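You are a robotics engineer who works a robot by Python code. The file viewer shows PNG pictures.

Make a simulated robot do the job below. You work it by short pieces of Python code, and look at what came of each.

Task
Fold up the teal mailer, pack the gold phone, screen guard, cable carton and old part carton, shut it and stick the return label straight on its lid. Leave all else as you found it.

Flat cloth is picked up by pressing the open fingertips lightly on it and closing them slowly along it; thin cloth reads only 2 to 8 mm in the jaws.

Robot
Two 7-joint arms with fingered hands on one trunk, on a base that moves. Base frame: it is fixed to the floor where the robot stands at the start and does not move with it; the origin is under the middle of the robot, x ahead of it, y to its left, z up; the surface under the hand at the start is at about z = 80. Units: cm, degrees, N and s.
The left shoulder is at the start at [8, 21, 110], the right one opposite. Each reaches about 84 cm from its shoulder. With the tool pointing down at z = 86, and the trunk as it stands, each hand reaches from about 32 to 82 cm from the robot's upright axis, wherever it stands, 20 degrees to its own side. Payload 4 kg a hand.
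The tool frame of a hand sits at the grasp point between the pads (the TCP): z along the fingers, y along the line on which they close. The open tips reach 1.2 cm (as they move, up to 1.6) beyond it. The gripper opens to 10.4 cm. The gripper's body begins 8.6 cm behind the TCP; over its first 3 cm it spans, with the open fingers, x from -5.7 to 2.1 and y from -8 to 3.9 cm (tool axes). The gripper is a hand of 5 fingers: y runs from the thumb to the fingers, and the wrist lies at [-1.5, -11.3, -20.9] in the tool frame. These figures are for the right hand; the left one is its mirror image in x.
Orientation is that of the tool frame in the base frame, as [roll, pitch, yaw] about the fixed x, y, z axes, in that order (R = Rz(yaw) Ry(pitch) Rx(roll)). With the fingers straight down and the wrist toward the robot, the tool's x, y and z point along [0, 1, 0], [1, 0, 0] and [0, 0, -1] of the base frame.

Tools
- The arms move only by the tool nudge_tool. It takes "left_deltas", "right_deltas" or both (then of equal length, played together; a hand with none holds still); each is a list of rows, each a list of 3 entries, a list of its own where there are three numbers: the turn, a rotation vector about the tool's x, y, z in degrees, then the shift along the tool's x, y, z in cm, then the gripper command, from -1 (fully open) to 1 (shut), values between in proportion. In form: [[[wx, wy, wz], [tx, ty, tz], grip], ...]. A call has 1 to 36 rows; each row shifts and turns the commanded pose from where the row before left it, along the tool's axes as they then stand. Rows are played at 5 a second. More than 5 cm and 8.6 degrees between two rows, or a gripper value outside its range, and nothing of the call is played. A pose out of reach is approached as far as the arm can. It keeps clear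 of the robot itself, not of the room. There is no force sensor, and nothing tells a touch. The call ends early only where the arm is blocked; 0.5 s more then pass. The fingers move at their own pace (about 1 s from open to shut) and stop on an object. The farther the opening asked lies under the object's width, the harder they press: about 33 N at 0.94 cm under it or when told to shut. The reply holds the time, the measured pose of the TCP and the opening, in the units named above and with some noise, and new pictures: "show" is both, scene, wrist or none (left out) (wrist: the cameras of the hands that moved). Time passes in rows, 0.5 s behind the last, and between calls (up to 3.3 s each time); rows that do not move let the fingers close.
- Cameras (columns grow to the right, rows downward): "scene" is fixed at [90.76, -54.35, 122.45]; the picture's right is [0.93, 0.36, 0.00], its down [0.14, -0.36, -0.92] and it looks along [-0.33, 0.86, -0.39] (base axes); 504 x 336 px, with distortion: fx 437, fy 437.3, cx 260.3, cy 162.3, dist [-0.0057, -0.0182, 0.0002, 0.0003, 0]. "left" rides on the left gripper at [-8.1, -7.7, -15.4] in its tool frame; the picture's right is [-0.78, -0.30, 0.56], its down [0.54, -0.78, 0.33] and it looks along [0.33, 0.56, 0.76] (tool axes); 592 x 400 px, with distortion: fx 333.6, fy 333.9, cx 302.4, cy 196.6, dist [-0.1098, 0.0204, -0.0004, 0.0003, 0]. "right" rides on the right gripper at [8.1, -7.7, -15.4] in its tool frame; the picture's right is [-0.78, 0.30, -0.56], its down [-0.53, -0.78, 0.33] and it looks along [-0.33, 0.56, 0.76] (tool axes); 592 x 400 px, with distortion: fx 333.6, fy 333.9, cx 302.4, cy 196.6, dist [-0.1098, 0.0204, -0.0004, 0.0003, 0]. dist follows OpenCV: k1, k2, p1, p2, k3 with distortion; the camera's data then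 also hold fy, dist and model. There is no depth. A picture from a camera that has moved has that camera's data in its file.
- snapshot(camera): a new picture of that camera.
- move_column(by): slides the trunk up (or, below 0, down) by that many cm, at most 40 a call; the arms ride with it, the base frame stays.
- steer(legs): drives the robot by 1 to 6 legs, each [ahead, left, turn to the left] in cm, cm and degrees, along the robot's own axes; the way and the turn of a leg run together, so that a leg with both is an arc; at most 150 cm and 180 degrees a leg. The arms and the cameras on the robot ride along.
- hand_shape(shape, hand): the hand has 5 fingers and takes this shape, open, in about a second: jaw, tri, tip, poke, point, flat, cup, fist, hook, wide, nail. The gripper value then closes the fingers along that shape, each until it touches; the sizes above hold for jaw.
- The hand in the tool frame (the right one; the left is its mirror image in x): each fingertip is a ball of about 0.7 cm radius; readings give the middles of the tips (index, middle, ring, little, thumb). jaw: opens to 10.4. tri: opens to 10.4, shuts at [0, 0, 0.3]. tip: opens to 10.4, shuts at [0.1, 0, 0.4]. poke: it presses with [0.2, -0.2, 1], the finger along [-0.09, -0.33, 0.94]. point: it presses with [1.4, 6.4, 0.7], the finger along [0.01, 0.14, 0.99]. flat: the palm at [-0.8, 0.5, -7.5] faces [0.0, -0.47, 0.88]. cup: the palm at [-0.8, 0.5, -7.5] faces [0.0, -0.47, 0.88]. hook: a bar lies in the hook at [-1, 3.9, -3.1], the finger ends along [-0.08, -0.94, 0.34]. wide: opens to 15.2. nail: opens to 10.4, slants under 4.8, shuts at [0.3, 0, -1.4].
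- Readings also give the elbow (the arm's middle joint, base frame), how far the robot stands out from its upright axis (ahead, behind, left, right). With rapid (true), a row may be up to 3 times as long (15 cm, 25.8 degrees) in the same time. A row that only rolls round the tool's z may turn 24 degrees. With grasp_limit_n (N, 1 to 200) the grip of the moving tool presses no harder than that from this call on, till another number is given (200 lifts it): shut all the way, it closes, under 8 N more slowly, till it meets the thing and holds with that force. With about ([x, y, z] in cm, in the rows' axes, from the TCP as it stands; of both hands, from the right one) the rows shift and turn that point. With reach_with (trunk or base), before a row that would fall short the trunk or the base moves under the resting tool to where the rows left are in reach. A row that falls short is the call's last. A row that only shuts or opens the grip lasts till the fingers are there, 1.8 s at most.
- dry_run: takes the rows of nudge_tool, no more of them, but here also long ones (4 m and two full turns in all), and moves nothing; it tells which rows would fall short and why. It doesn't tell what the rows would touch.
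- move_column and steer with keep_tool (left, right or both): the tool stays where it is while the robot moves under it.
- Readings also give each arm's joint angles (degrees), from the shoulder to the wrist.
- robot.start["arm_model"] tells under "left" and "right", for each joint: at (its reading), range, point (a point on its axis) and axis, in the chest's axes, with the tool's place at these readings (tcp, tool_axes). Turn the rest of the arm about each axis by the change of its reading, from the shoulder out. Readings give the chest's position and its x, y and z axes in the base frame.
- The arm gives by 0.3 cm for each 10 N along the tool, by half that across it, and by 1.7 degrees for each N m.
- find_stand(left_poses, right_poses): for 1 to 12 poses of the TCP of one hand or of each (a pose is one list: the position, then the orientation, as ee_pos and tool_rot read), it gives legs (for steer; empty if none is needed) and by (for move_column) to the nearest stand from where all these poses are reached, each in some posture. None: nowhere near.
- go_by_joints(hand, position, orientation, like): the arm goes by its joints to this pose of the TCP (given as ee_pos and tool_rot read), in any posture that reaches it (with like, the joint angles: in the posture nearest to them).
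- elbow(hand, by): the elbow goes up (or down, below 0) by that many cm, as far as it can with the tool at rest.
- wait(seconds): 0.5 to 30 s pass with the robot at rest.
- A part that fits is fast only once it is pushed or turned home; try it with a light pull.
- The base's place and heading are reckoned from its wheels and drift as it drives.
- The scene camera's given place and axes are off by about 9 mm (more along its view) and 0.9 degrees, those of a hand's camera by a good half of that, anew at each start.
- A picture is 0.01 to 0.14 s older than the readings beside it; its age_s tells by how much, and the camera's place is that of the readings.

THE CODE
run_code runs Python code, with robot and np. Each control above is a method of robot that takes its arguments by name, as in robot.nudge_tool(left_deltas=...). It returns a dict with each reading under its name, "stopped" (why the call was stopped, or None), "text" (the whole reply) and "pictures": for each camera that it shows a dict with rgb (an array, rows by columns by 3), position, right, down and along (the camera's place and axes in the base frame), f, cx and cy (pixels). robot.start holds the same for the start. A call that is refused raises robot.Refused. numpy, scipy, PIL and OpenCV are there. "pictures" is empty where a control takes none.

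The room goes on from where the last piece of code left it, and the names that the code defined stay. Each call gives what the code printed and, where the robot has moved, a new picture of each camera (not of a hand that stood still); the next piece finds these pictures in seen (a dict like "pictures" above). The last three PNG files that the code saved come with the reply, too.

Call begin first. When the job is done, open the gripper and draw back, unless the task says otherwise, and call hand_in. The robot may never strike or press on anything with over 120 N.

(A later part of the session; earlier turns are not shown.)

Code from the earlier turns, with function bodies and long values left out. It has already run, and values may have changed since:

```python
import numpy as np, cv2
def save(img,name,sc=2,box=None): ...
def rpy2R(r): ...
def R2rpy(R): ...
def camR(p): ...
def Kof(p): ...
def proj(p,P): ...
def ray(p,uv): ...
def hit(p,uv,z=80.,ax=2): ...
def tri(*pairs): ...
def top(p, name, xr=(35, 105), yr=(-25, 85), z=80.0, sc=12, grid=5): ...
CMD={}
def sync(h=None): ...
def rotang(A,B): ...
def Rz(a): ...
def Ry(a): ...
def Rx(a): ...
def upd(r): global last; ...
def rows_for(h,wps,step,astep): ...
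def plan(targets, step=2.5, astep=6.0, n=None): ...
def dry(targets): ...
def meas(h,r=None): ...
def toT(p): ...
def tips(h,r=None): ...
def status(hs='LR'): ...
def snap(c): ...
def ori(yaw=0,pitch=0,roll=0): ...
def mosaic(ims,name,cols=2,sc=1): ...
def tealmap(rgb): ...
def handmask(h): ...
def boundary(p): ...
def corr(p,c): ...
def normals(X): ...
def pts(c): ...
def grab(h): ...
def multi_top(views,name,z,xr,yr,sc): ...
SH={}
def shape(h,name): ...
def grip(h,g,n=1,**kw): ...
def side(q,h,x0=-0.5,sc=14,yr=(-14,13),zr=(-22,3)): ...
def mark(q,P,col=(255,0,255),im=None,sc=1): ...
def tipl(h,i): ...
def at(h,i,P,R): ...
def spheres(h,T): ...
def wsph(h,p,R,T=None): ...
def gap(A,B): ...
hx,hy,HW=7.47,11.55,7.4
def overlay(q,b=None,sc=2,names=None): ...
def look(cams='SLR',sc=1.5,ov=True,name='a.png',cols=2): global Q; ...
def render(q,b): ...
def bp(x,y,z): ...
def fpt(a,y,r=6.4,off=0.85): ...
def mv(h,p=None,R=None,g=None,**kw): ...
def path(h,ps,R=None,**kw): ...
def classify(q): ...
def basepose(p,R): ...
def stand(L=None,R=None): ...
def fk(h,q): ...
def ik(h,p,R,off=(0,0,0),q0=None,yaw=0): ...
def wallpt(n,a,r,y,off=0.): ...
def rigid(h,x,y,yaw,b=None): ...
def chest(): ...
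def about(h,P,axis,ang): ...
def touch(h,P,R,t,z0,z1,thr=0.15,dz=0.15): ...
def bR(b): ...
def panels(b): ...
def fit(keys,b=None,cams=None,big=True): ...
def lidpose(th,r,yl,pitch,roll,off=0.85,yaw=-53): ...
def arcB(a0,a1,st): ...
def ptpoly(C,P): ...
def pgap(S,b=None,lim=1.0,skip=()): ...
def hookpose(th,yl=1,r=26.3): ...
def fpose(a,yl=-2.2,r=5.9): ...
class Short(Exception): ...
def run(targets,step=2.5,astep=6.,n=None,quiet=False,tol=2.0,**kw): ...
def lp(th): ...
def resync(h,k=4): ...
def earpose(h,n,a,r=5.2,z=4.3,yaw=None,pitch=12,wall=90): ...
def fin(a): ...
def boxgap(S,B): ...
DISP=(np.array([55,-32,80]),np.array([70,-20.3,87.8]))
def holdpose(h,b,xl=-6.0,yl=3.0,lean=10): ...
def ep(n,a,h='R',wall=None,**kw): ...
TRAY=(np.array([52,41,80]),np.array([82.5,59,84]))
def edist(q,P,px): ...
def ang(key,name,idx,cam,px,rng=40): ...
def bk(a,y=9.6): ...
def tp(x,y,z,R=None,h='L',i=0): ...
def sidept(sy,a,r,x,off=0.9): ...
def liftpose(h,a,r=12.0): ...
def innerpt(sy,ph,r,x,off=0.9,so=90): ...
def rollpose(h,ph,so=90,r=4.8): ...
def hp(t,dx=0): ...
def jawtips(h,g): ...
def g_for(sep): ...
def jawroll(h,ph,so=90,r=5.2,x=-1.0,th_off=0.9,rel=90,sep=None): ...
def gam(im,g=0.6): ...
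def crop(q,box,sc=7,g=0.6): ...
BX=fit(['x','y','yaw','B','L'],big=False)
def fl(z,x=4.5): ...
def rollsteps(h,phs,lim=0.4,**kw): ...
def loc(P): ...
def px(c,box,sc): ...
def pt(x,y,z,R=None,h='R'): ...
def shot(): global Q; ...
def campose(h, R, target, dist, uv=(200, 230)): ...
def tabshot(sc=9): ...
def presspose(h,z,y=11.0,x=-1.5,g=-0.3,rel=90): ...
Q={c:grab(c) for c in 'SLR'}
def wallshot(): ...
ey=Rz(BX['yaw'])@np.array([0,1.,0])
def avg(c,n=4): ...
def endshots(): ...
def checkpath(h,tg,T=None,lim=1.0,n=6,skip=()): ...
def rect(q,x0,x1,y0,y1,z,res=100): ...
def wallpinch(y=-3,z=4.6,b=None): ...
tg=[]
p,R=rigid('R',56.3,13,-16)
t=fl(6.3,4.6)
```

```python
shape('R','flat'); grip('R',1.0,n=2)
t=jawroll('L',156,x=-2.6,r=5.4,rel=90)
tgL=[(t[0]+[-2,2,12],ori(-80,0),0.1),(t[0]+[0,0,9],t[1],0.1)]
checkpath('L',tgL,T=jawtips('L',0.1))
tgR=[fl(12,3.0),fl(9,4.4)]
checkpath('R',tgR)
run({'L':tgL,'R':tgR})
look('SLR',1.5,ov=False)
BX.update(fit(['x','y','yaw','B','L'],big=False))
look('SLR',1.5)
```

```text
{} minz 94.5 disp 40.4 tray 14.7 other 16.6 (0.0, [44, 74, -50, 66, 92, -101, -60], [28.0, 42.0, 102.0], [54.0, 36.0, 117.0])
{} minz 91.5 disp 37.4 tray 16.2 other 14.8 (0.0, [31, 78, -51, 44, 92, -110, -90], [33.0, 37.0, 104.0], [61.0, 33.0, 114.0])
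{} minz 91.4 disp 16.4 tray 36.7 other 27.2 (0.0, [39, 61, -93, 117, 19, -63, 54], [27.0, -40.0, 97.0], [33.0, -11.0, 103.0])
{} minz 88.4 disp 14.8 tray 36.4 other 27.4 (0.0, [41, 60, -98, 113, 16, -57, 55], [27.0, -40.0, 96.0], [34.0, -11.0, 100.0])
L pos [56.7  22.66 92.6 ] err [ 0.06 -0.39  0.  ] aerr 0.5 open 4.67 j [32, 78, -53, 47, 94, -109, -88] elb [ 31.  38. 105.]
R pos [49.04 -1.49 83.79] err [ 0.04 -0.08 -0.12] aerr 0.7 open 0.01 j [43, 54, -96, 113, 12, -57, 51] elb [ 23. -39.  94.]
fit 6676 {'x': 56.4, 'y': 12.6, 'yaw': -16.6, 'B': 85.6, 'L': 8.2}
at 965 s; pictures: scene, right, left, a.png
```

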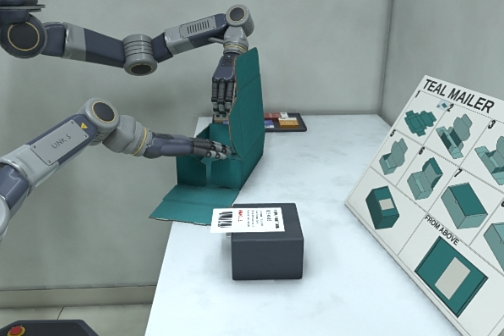

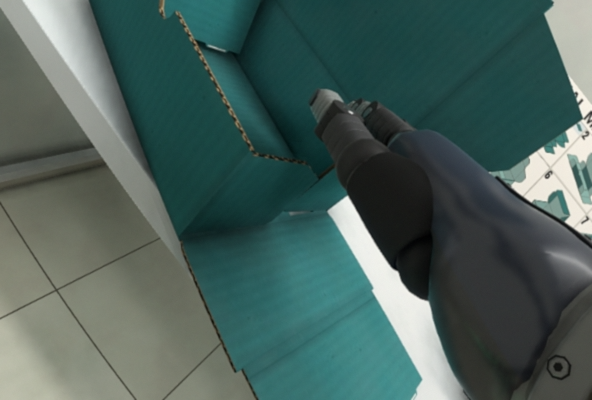

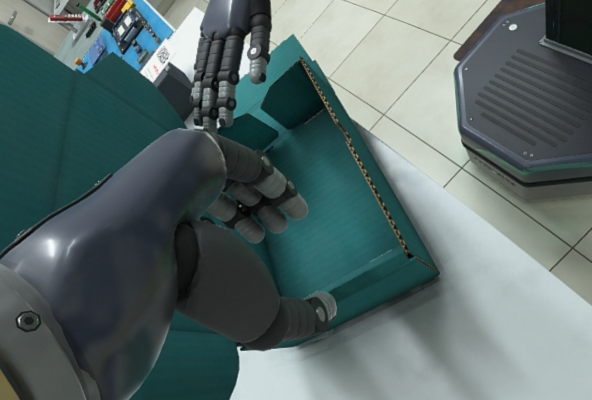

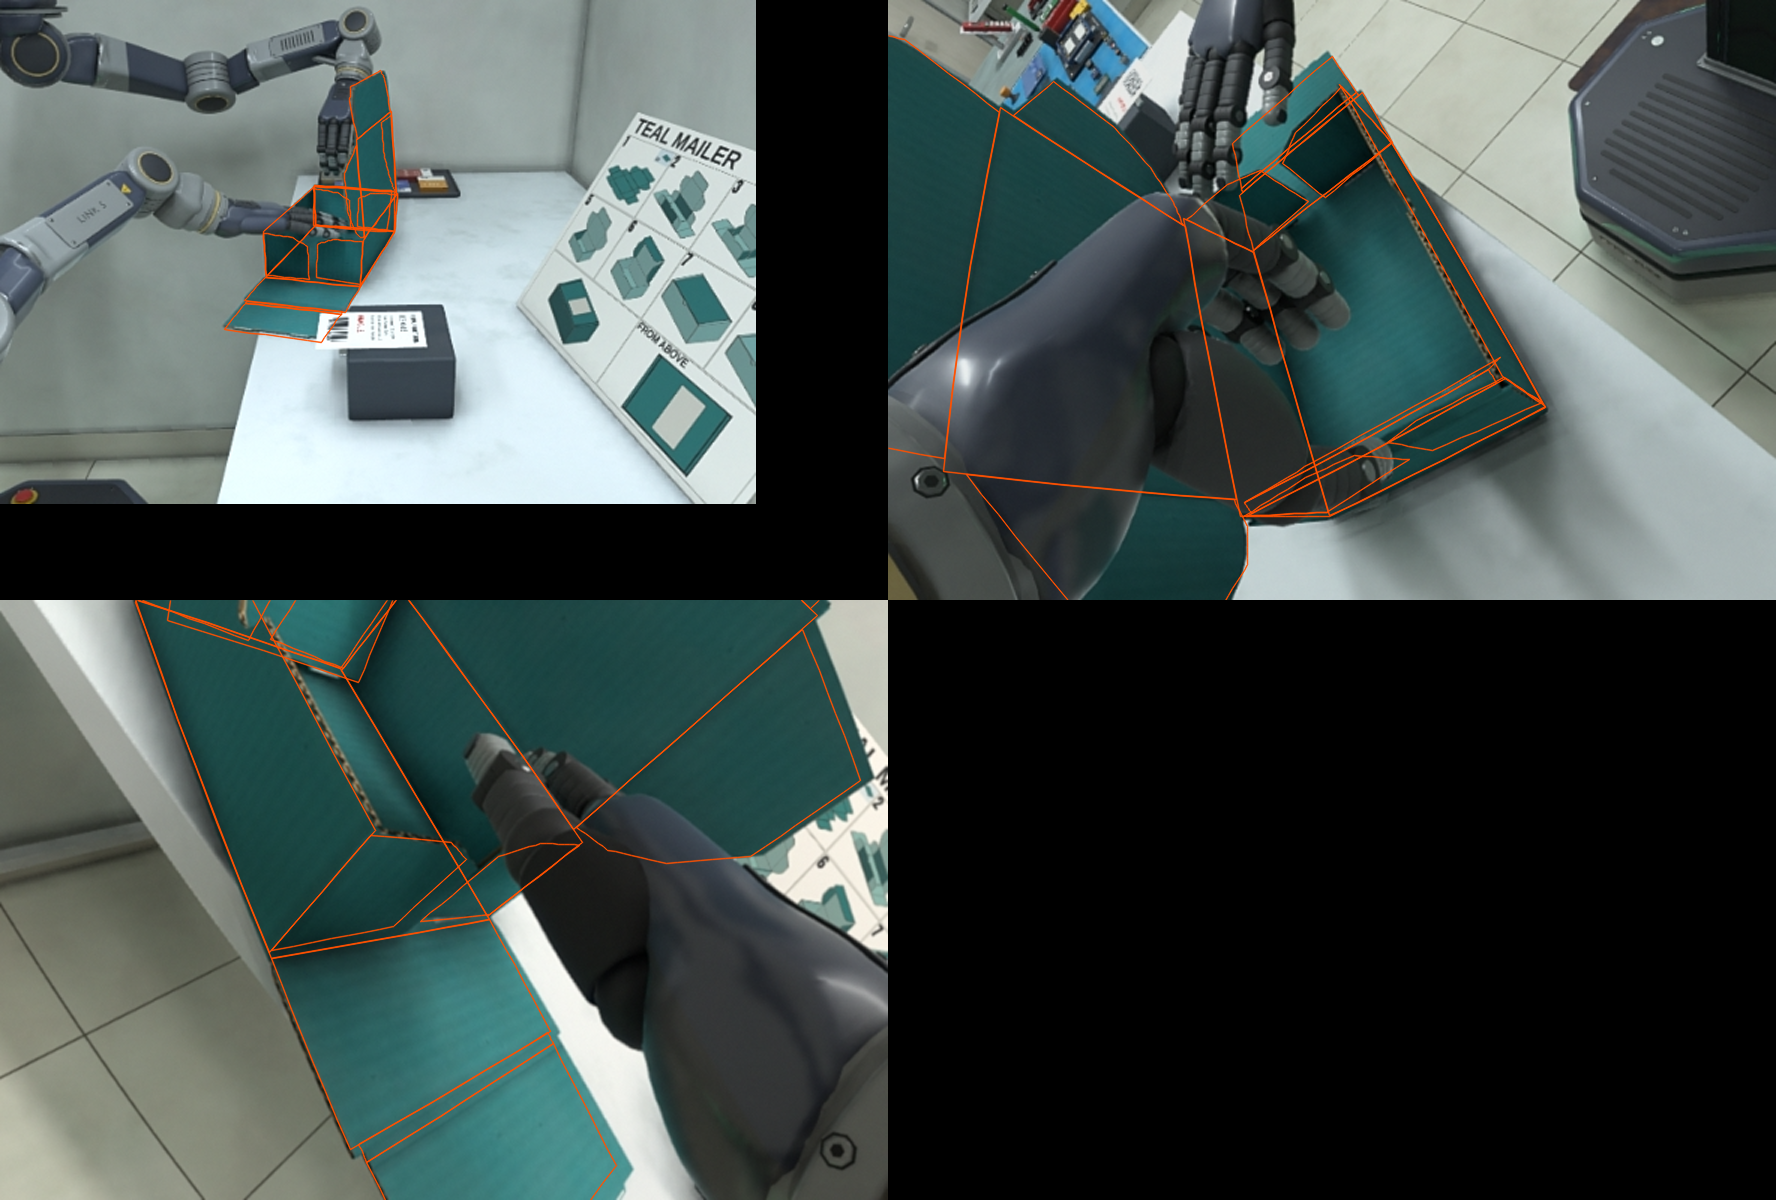

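```python
ims=[]
def sh2():
    global Q
    Q={c:grab(c) for c in 'SLR'}
    ims.append(crop(Q['S'],(165,40,285,200),4)); ims.append(crop(Q['R'],(160,0,280,100),5)); ims.append(crop(Q['L'],(370,220,450,290),8))
sh2()
mv('R',*fl(7.4,4.4),step=0.8,quiet=True)
for z,x in ((6.7,4.1),(6.1,3.8)):
    mv('R',*fl(z,x),step=0.25); sh2(); BX2=fit(['x','y','yaw','B','L'],big=True)
mosaic(ims,'f.png',cols=3)
```

```text
R pos [48.83 -1.48 81.55] err [ 0.02 -0.09 -0.06] aerr 1.2 open 0.01 j [45, 51, -100, 112, 8, -54, 52] elb [ 22. -39.  94.]
fit 6149 {'x': 56.4, 'y': 12.6, 'yaw': -16.5, 'B': 87.5, 'L': 8.6}
R pos [48.63 -1.34 81.29] err [ 0.11 -0.03  0.28] aerr 1.5 open 0.01 j [45, 50, -101, 111, 6, -53, 52] elb [ 22. -39.  93.]
fit 5852 {'x': 56.4, 'y': 12.6, 'yaw': -16.7, 'B': 87.5, 'L': 10.1}
at 969 s; pictures: scene, right, f.png
```

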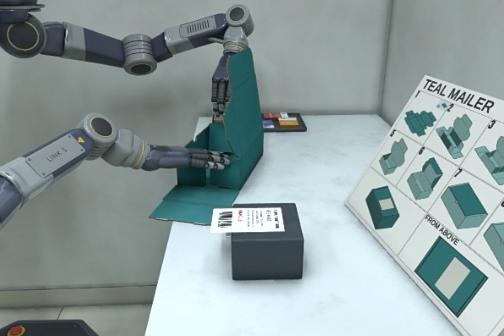

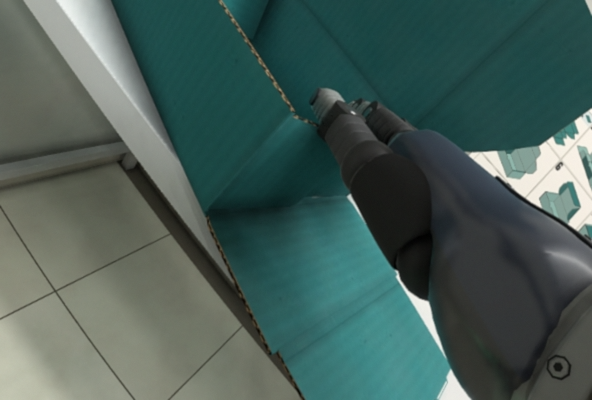

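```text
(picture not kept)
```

```python
BX.update(BX2); BX.update(B=90,L=7.6)
t=jawroll('L',156,x=-2.8,r=5.4,rel=90); t=(t[0]+ey*0+np.array([0,0.3,0]),t[1],0.1)
checkpath('L',[t],T=jawtips('L',0.1),skip=('SL','IL','PL','FL'))
mv('L',*t,step=1.5,quiet=True)
ims=[]
def sh3():
    global Q
    Q={c:grab(c) for c in 'SL'}
    ims.append(crop(Q['S'],(195,112,245,162),12)); u=proj(Q['L'],bp(-7.2,11.2,7.8))[0].astype(int); ims.append(crop(Q['L'],(u[0]-25,u[1]-25,u[0]+25,u[1]+25),12))
sh3()
for ph in (166,172,177,181):
    t=jawroll('L',ph,x=-2.8,r=5.4,rel=90); mv('L',t[0]+[0,0.3,0],t[1],t[2],step=0.6,quiet=True)
grip('L',1.0,n=2); upd(robot.wait(seconds=3)); status('L'); sh3()
for g in (0.7,0.45,0.1):
    grip('L',g,n=3); upd(robot.wait(seconds=0.5)); sh3()
mosaic(ims,'f.png',cols=4)
```

```text
{'DL': (0.5, 'fl1')} minz 82.5 disp 36.7 tray 11.7 other 12.1 (0.0, [32, 70, -57, 42, 90, -102, -98], [32.0, 37.0, 101.0], [61.0, 34.0, 105.0])
L pos [56.88 23.95 82.82] err [-0.02 -0.43  0.18] aerr 0.9 open 0.63 j [32, 71, -58, 41, 89, -102, -100] elb [ 30.  37. 101.]
at 984 s; pictures: scene, left
```

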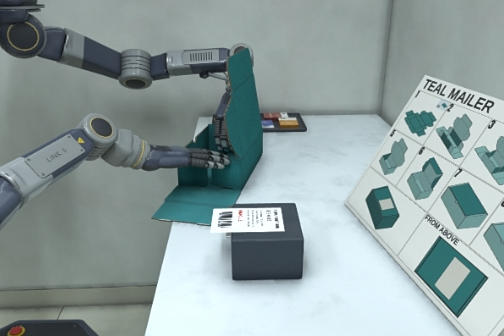

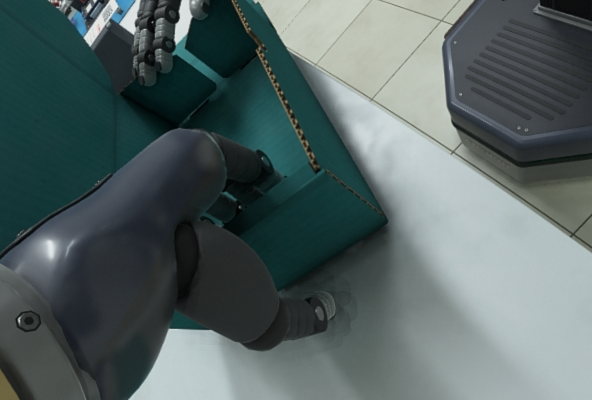

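```python
mosaic(ims,'h.png',cols=4)
mv('L',CMD['L'][0]+[0,-0.3,9.5],step=1.5,quiet=True)
ims=[]; sh2(); mosaic(ims,'i.png',cols=3)
```

```text
at 986 s; pictures: scene, left, i.png
```

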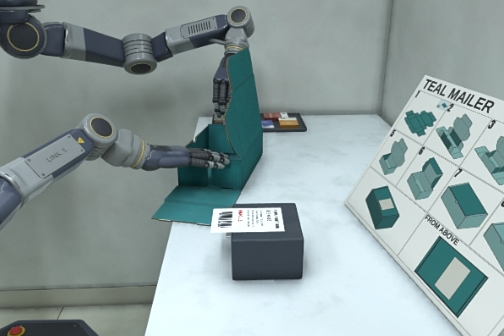

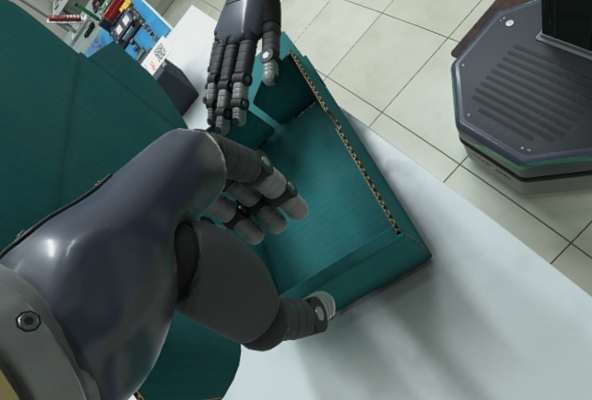

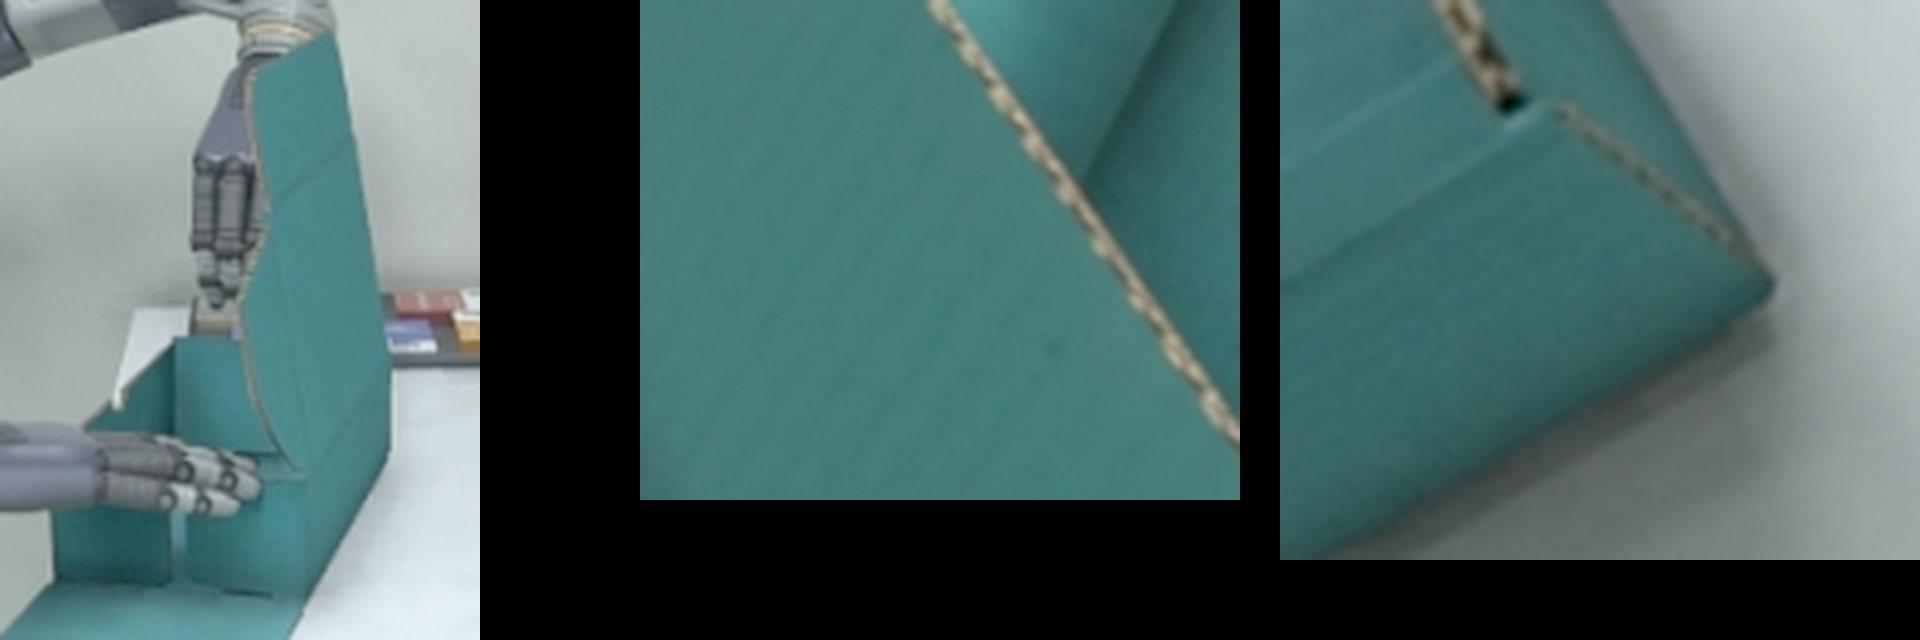

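```python
mv('R',CMD['R'][0]+[0,0,2.8],step=0.7,quiet=True)
ims=[]; sh2()
mv('R',CMD['R'][0]+[0,-2,7],quiet=True)
Q={c:grab(c) for c in 'SLR'}
BX.update(fit(['x','y','yaw','B','L'],b=dict(BX,B=87),big=True))
q=avg('R'); u=proj(q,bp(0,10.9,3.5))[0].astype(int); bx=(max(u[0]-90,0),max(u[1]-75,0),max(u[0]-90,0)+170,max(u[1]-75,0)+130)
mosaic(ims+[crop(q,bx,5),gam(overlay(q,dict(BX,PL=85,IL=95),sc=5)[bx[1]*5:bx[3]*5,bx[0]*5:bx[2]*5],.6)],'j.png',cols=3)
```

```text
fit 6367 {'x': 56.3, 'y': 12.5, 'yaw': -15.6, 'B': 87.9, 'L': 9.4}
at 989 s; pictures: scene, right
```

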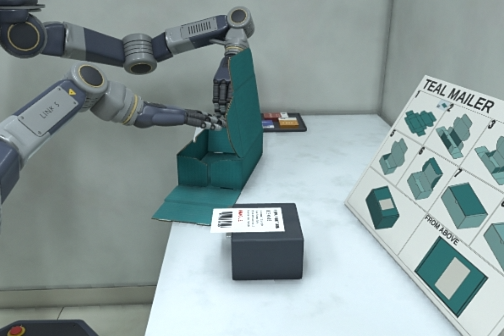

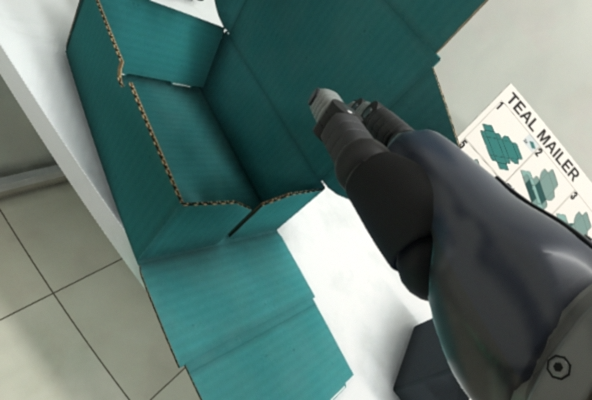

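View /workdir/runs/start0/j.png

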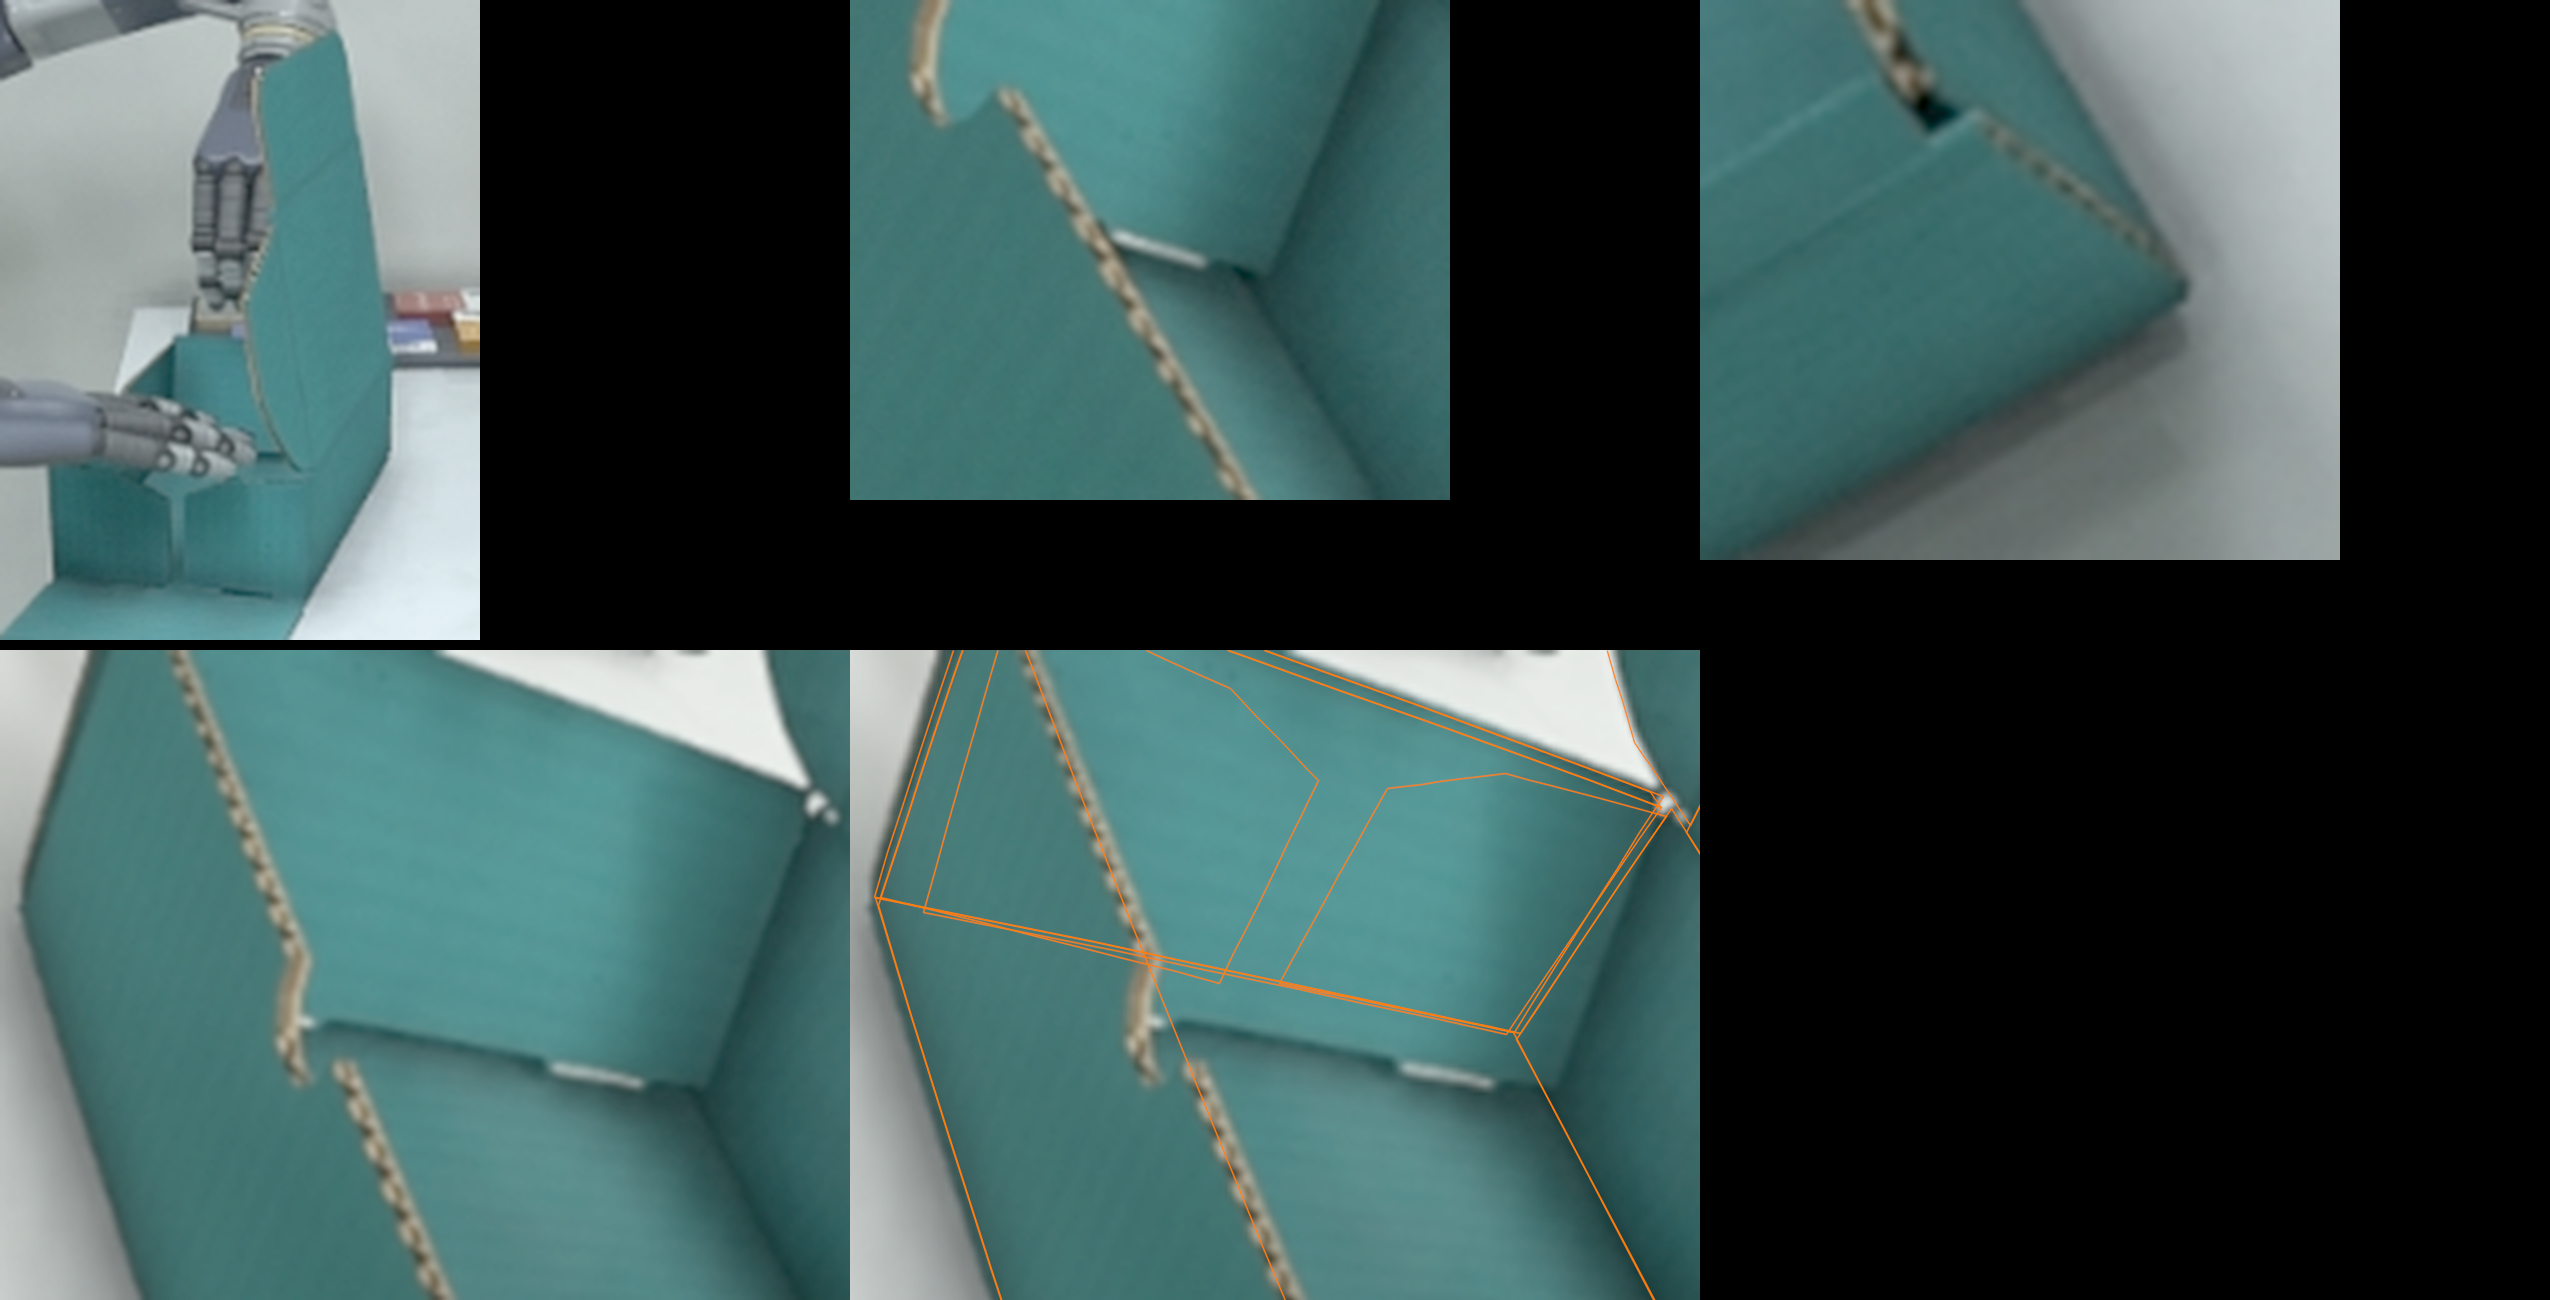

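View /workdir/runs/start0/h.png

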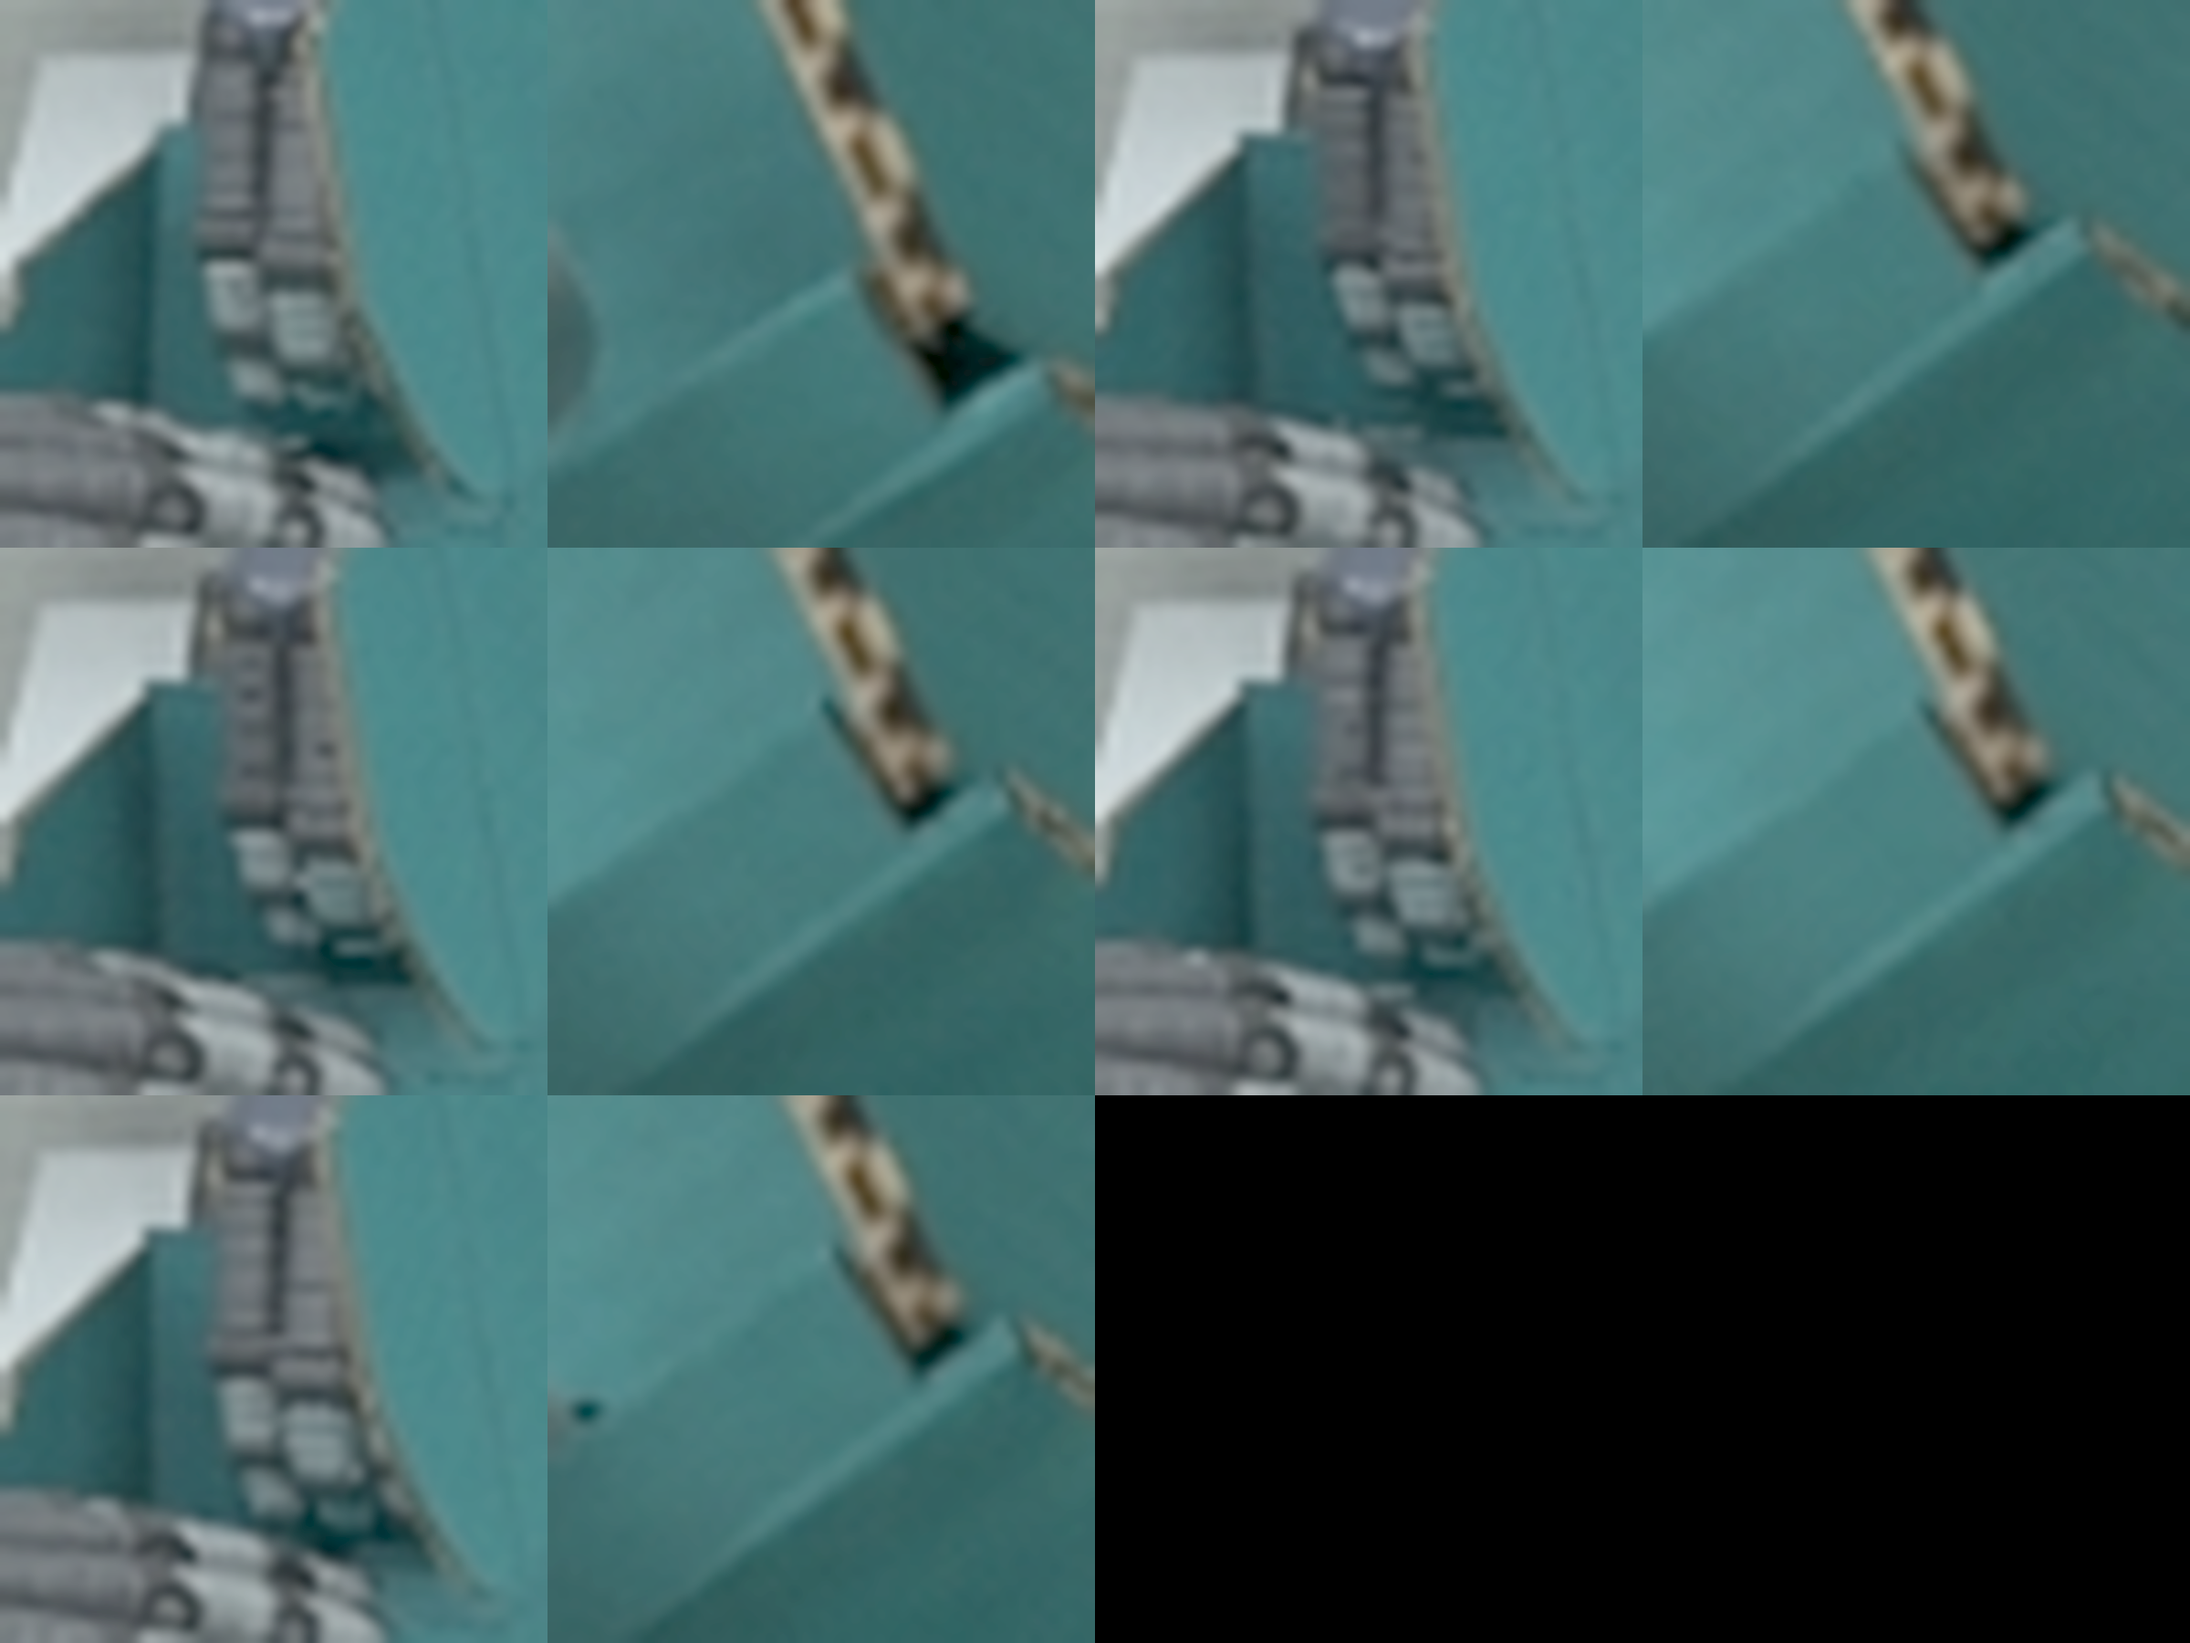

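```python
_mos=mosaic
def mosaic(ims,name,cols=2,sc=1):
    h=max(i.shape[0] for i in ims);w=max(i.shape[1] for i in ims);rows=(len(ims)+cols-1)//cols
    k=min(1,1990/(w*cols*sc),1990/(h*rows*sc))
    _mos(ims,name,cols,sc*k if k<1 else sc)
BX.update(B=89.5,L=7.8)
def holdpose(x,y,z,rel=-40,g=0.6,h='L'): return (bp(x,y,z),ori(BX['yaw']+rel,0),g)
def lidpt(l,r,y,off=0.9,b=None):
    b=b or BX; B=np.radians(b['B']); a=np.radians(b['B']+l)
    return bp(hx+7.4*np.cos(B)+r*np.cos(a)-off*np.sin(a),y,7.4*np.sin(B)+r*np.sin(a)+off*np.cos(a))
TFl=np.array(SH['flat'][1][0],float)
hp=holdpose(-2.5,3.5,1.25,rel=-30); Th=jawtips('L',0.6); Sh=wsph('L',hp[0],hp[1],Th)
print(pgap(Sh,lim=1.5,skip=('base',)),ik('L',hp[0],hp[1]))
def lidpush(l,y=-6.5,r=12.5):
    R=ori(BX['yaw']+12,np.interp(l,[-55,8],[12,28])); return (lidpt(l,r,y)-R@TFl[1],R,None)
for l in (20,8,-10,-30,-50):
    t=lidpush(l); S=wsph('R',t[0],t[1],TFl); print(l,np.round(t[0],1),gap(S,Sh),pgap(S,dict(BX,L=min(l,8)),lim=0.5),ik('R',t[0],t[1]))
```

```text
{'F': (-0.5, 'th2')} (0.0, [41, 43, -51, 88, 53, -80, -26], [23.0, 35.0, 89.0], [48.0, 26.0, 102.0])
20 [48.7  7.2 92.3] (np.float64(3.7), (40, 0)) {} (0.0, [-4, 66, -83, 101, 0, -107, 86], [36.0, -22.0, 99.0], [29.0, 7.0, 105.0])
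8 [51.1  6.5 93.1] (np.float64(3.2), (0, 0)) {'L': (0.0, 'md5')} (0.0, [-2, 68, -82, 99, 2, -104, 84], [36.0, -23.0, 100.0], [31.0, 6.0, 106.0])
-10 [54.3  5.5 93.9] (np.float64(3.1), (0, 0)) {'L': (0.0, 'md5')} (0.0, [1, 73, -79, 94, 11, -98, 81], [37.0, -24.0, 102.0], [36.0, 5.0, 109.0])
-30 [57.9  4.4 93.5] (np.float64(4.2), (0, 0)) {'L': (0.0, 'md5')} (0.0, [3, 76, -78, 87, 19, -92, 77], [37.0, -25.0, 103.0], [40.0, 4.0, 110.0])
-50 [60.8  3.5 91.8] (np.float64(5.7), (0, 0)) {'L': (0.0, 'md5')} (0.0, [4, 77, -77, 79, 25, -85, 73], [37.0, -26.0, 104.0], [45.0, 3.0, 110.0])
at 989 s; pictures: none, as the robot has not moved
```

```python
res=[]
for rel in (-75,-60,-45,-30):
  for x in (-2.5,-1.5,-0.5):
    for y in (1.5,3):
      for g in (0.6,):
        hp=holdpose(x,y,1.25,rel=rel,g=g); Sh=wsph('L',hp[0],hp[1],jawtips('L',g)); d=pgap(Sh,lim=3,skip=('base',))
        yl=loc(Sh[:,:3])[:,1]-Sh[:,3]
        res.append((min([v[0] for v in d.values()]+[3]),rel,x,y,d,round(yl.min(),1)))
for r in sorted(res,key=lambda r:-r[0])[:8]: print(r)
```

```text
(2.2, -75, -1.5, 1.5, {'F': (3.0, 'tb1'), 'B': (2.6, 'lt2'), 'L': (2.7, 'lt2'), 'DL': (2.7, 'wr'), 'IL': (2.2, 'th2')}, np.float64(-4.2))
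(2.1, -75, -2.5, 1.5, {'F': (2.1, 'tb1'), 'IL': (2.2, 'th2')}, np.float64(-4.2))
(2.0, -60, -1.5, 1.5, {'F': (2.0, 'th2'), 'B': (2.1, 'lt2'), 'L': (2.2, 'lt2'), 'IL': (2.7, 'th2')}, np.float64(-3.8))
(1.6, -75, -0.5, 1.5, {'B': (1.6, 'lt2'), 'L': (1.7, 'lt1'), 'DL': (1.9, 'wr'), 'IL': (2.2, 'th2')}, np.float64(-4.2))
(1.3, -60, -1.5, 3, {'F': (2.0, 'th2'), 'FL': (2.8, 'th2'), 'B': (2.1, 'lt2'), 'L': (2.2, 'lt2'), 'IL': (1.3, 'th2')}, np.float64(-2.3))
(1.2, -30, -0.5, 1.5, {'F': (1.5, 'th2'), 'B': (1.2, 'lt2'), 'L': (1.3, 'lt2')}, np.float64(-4.5))
(1.2, -30, -0.5, 3, {'F': (1.5, 'th2'), 'B': (1.2, 'lt2'), 'L': (1.3, 'lt2'), 'IL': (2.0, 'lt5')}, np.float64(-3.0))
(1.1, -60, -0.5, 1.5, {'B': (1.1, 'lt2'), 'L': (1.2, 'lt2'), 'IL': (2.7, 'th2')}, np.float64(-3.8))
at 989 s; pictures: none, as the robot has not moved
```

```python
hp=holdpose(-1.6,2.0,1.25,rel=-62); Sh=wsph('L',hp[0],hp[1],Th)
mv('R',CMD['R'][0]+[-3,-4,0],quiet=True)
tgL=[(CMD['L'][0]+[-2,0,2],None,0.6),(hp[0]+[-1,0,11],hp[1],0.6),(hp[0]+[0,0,1],hp[1],0.6)]
checkpath('L',tgL,T=Th,skip=('base',))
run({'L':tgL})
mv('L',hp[0]-[0,0,0.55],step=0.4)
tgR=[lidpush(25),lidpush(12)]
checkpath('R',tgR)
run({'R':tgR})
run({'R':[lidpush(l) for l in (0,-10,-20,-30)]},step=1.2)
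look('SLR',1.5,ov=False)
BX.update(fit(['x','y','yaw','B','L','T'],b=dict(BX,L=-25,B=85),big=True))
```

```text
{} minz 91.3 disp 39.0 tray 16.1 other 19.6 (0.0, [36, 78, -53, 50, 96, -111, -88], [32.0, 39.0, 105.0], [60.0, 35.0, 115.0])
{} minz 91.3 disp 30.4 tray 18.1 other 11.0 (0.0, [37, 67, -52, 76, 85, -92, -47], [30.0, 38.0, 99.0], [53.0, 26.0, 113.0])
{} minz 81.3 disp 29.3 tray 19.7 other 11.2 (0.0, [37, 57, -57, 71, 79, -84, -57], [28.0, 37.0, 95.0], [54.0, 26.0, 103.0])
L pos [55.33 14.57 82.31] err [ 0.02 -0.25 -0.09] aerr 0.4 open 1.83 j [38, 59, -61, 72, 80, -82, -55] elb [26. 38. 96.]
L pos [55.38 14.54 81.42] err [ 0.06 -0.27  0.57] aerr 0.6 open 2.02 j [38, 58, -61, 72, 80, -81, -56] elb [25. 38. 95.]
{} minz 95.6 disp 15.0 tray 31.9 other 6.1 (0.0, [-5, 66, -84, 101, 0, -108, 87], [36.0, -21.0, 99.0], [28.0, 7.0, 105.0])
{'L': (0.9, 'md5')} minz 95.8 disp 23.4 tray 32.1 other 6.1 (0.0, [-2, 68, -83, 99, 3, -105, 85], [36.0, -22.0, 100.0], [30.0, 6.0, 106.0])
R pos [50.2   6.58 92.73] err [-0.06 -0.13 -0.13] aerr 0.6 open 0.01 j [-3, 61, -78, 101, -7, -105, 80] elb [ 33. -22.  97.]
R pos [57.74  4.23 93.51] err [-0.12 -0.14 -0.02] aerr 0.8 open 0.01 j [1, 66, -68, 89, 7, -94, 69] elb [ 34. -24.  99.]
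fit 3872 {'x': 56.3, 'y': 12.4, 'yaw': -15.1, 'B': 83.2, 'L': -21.8, 'T': 15.5}
at 1000 s; pictures: scene, right, left, a.png
```

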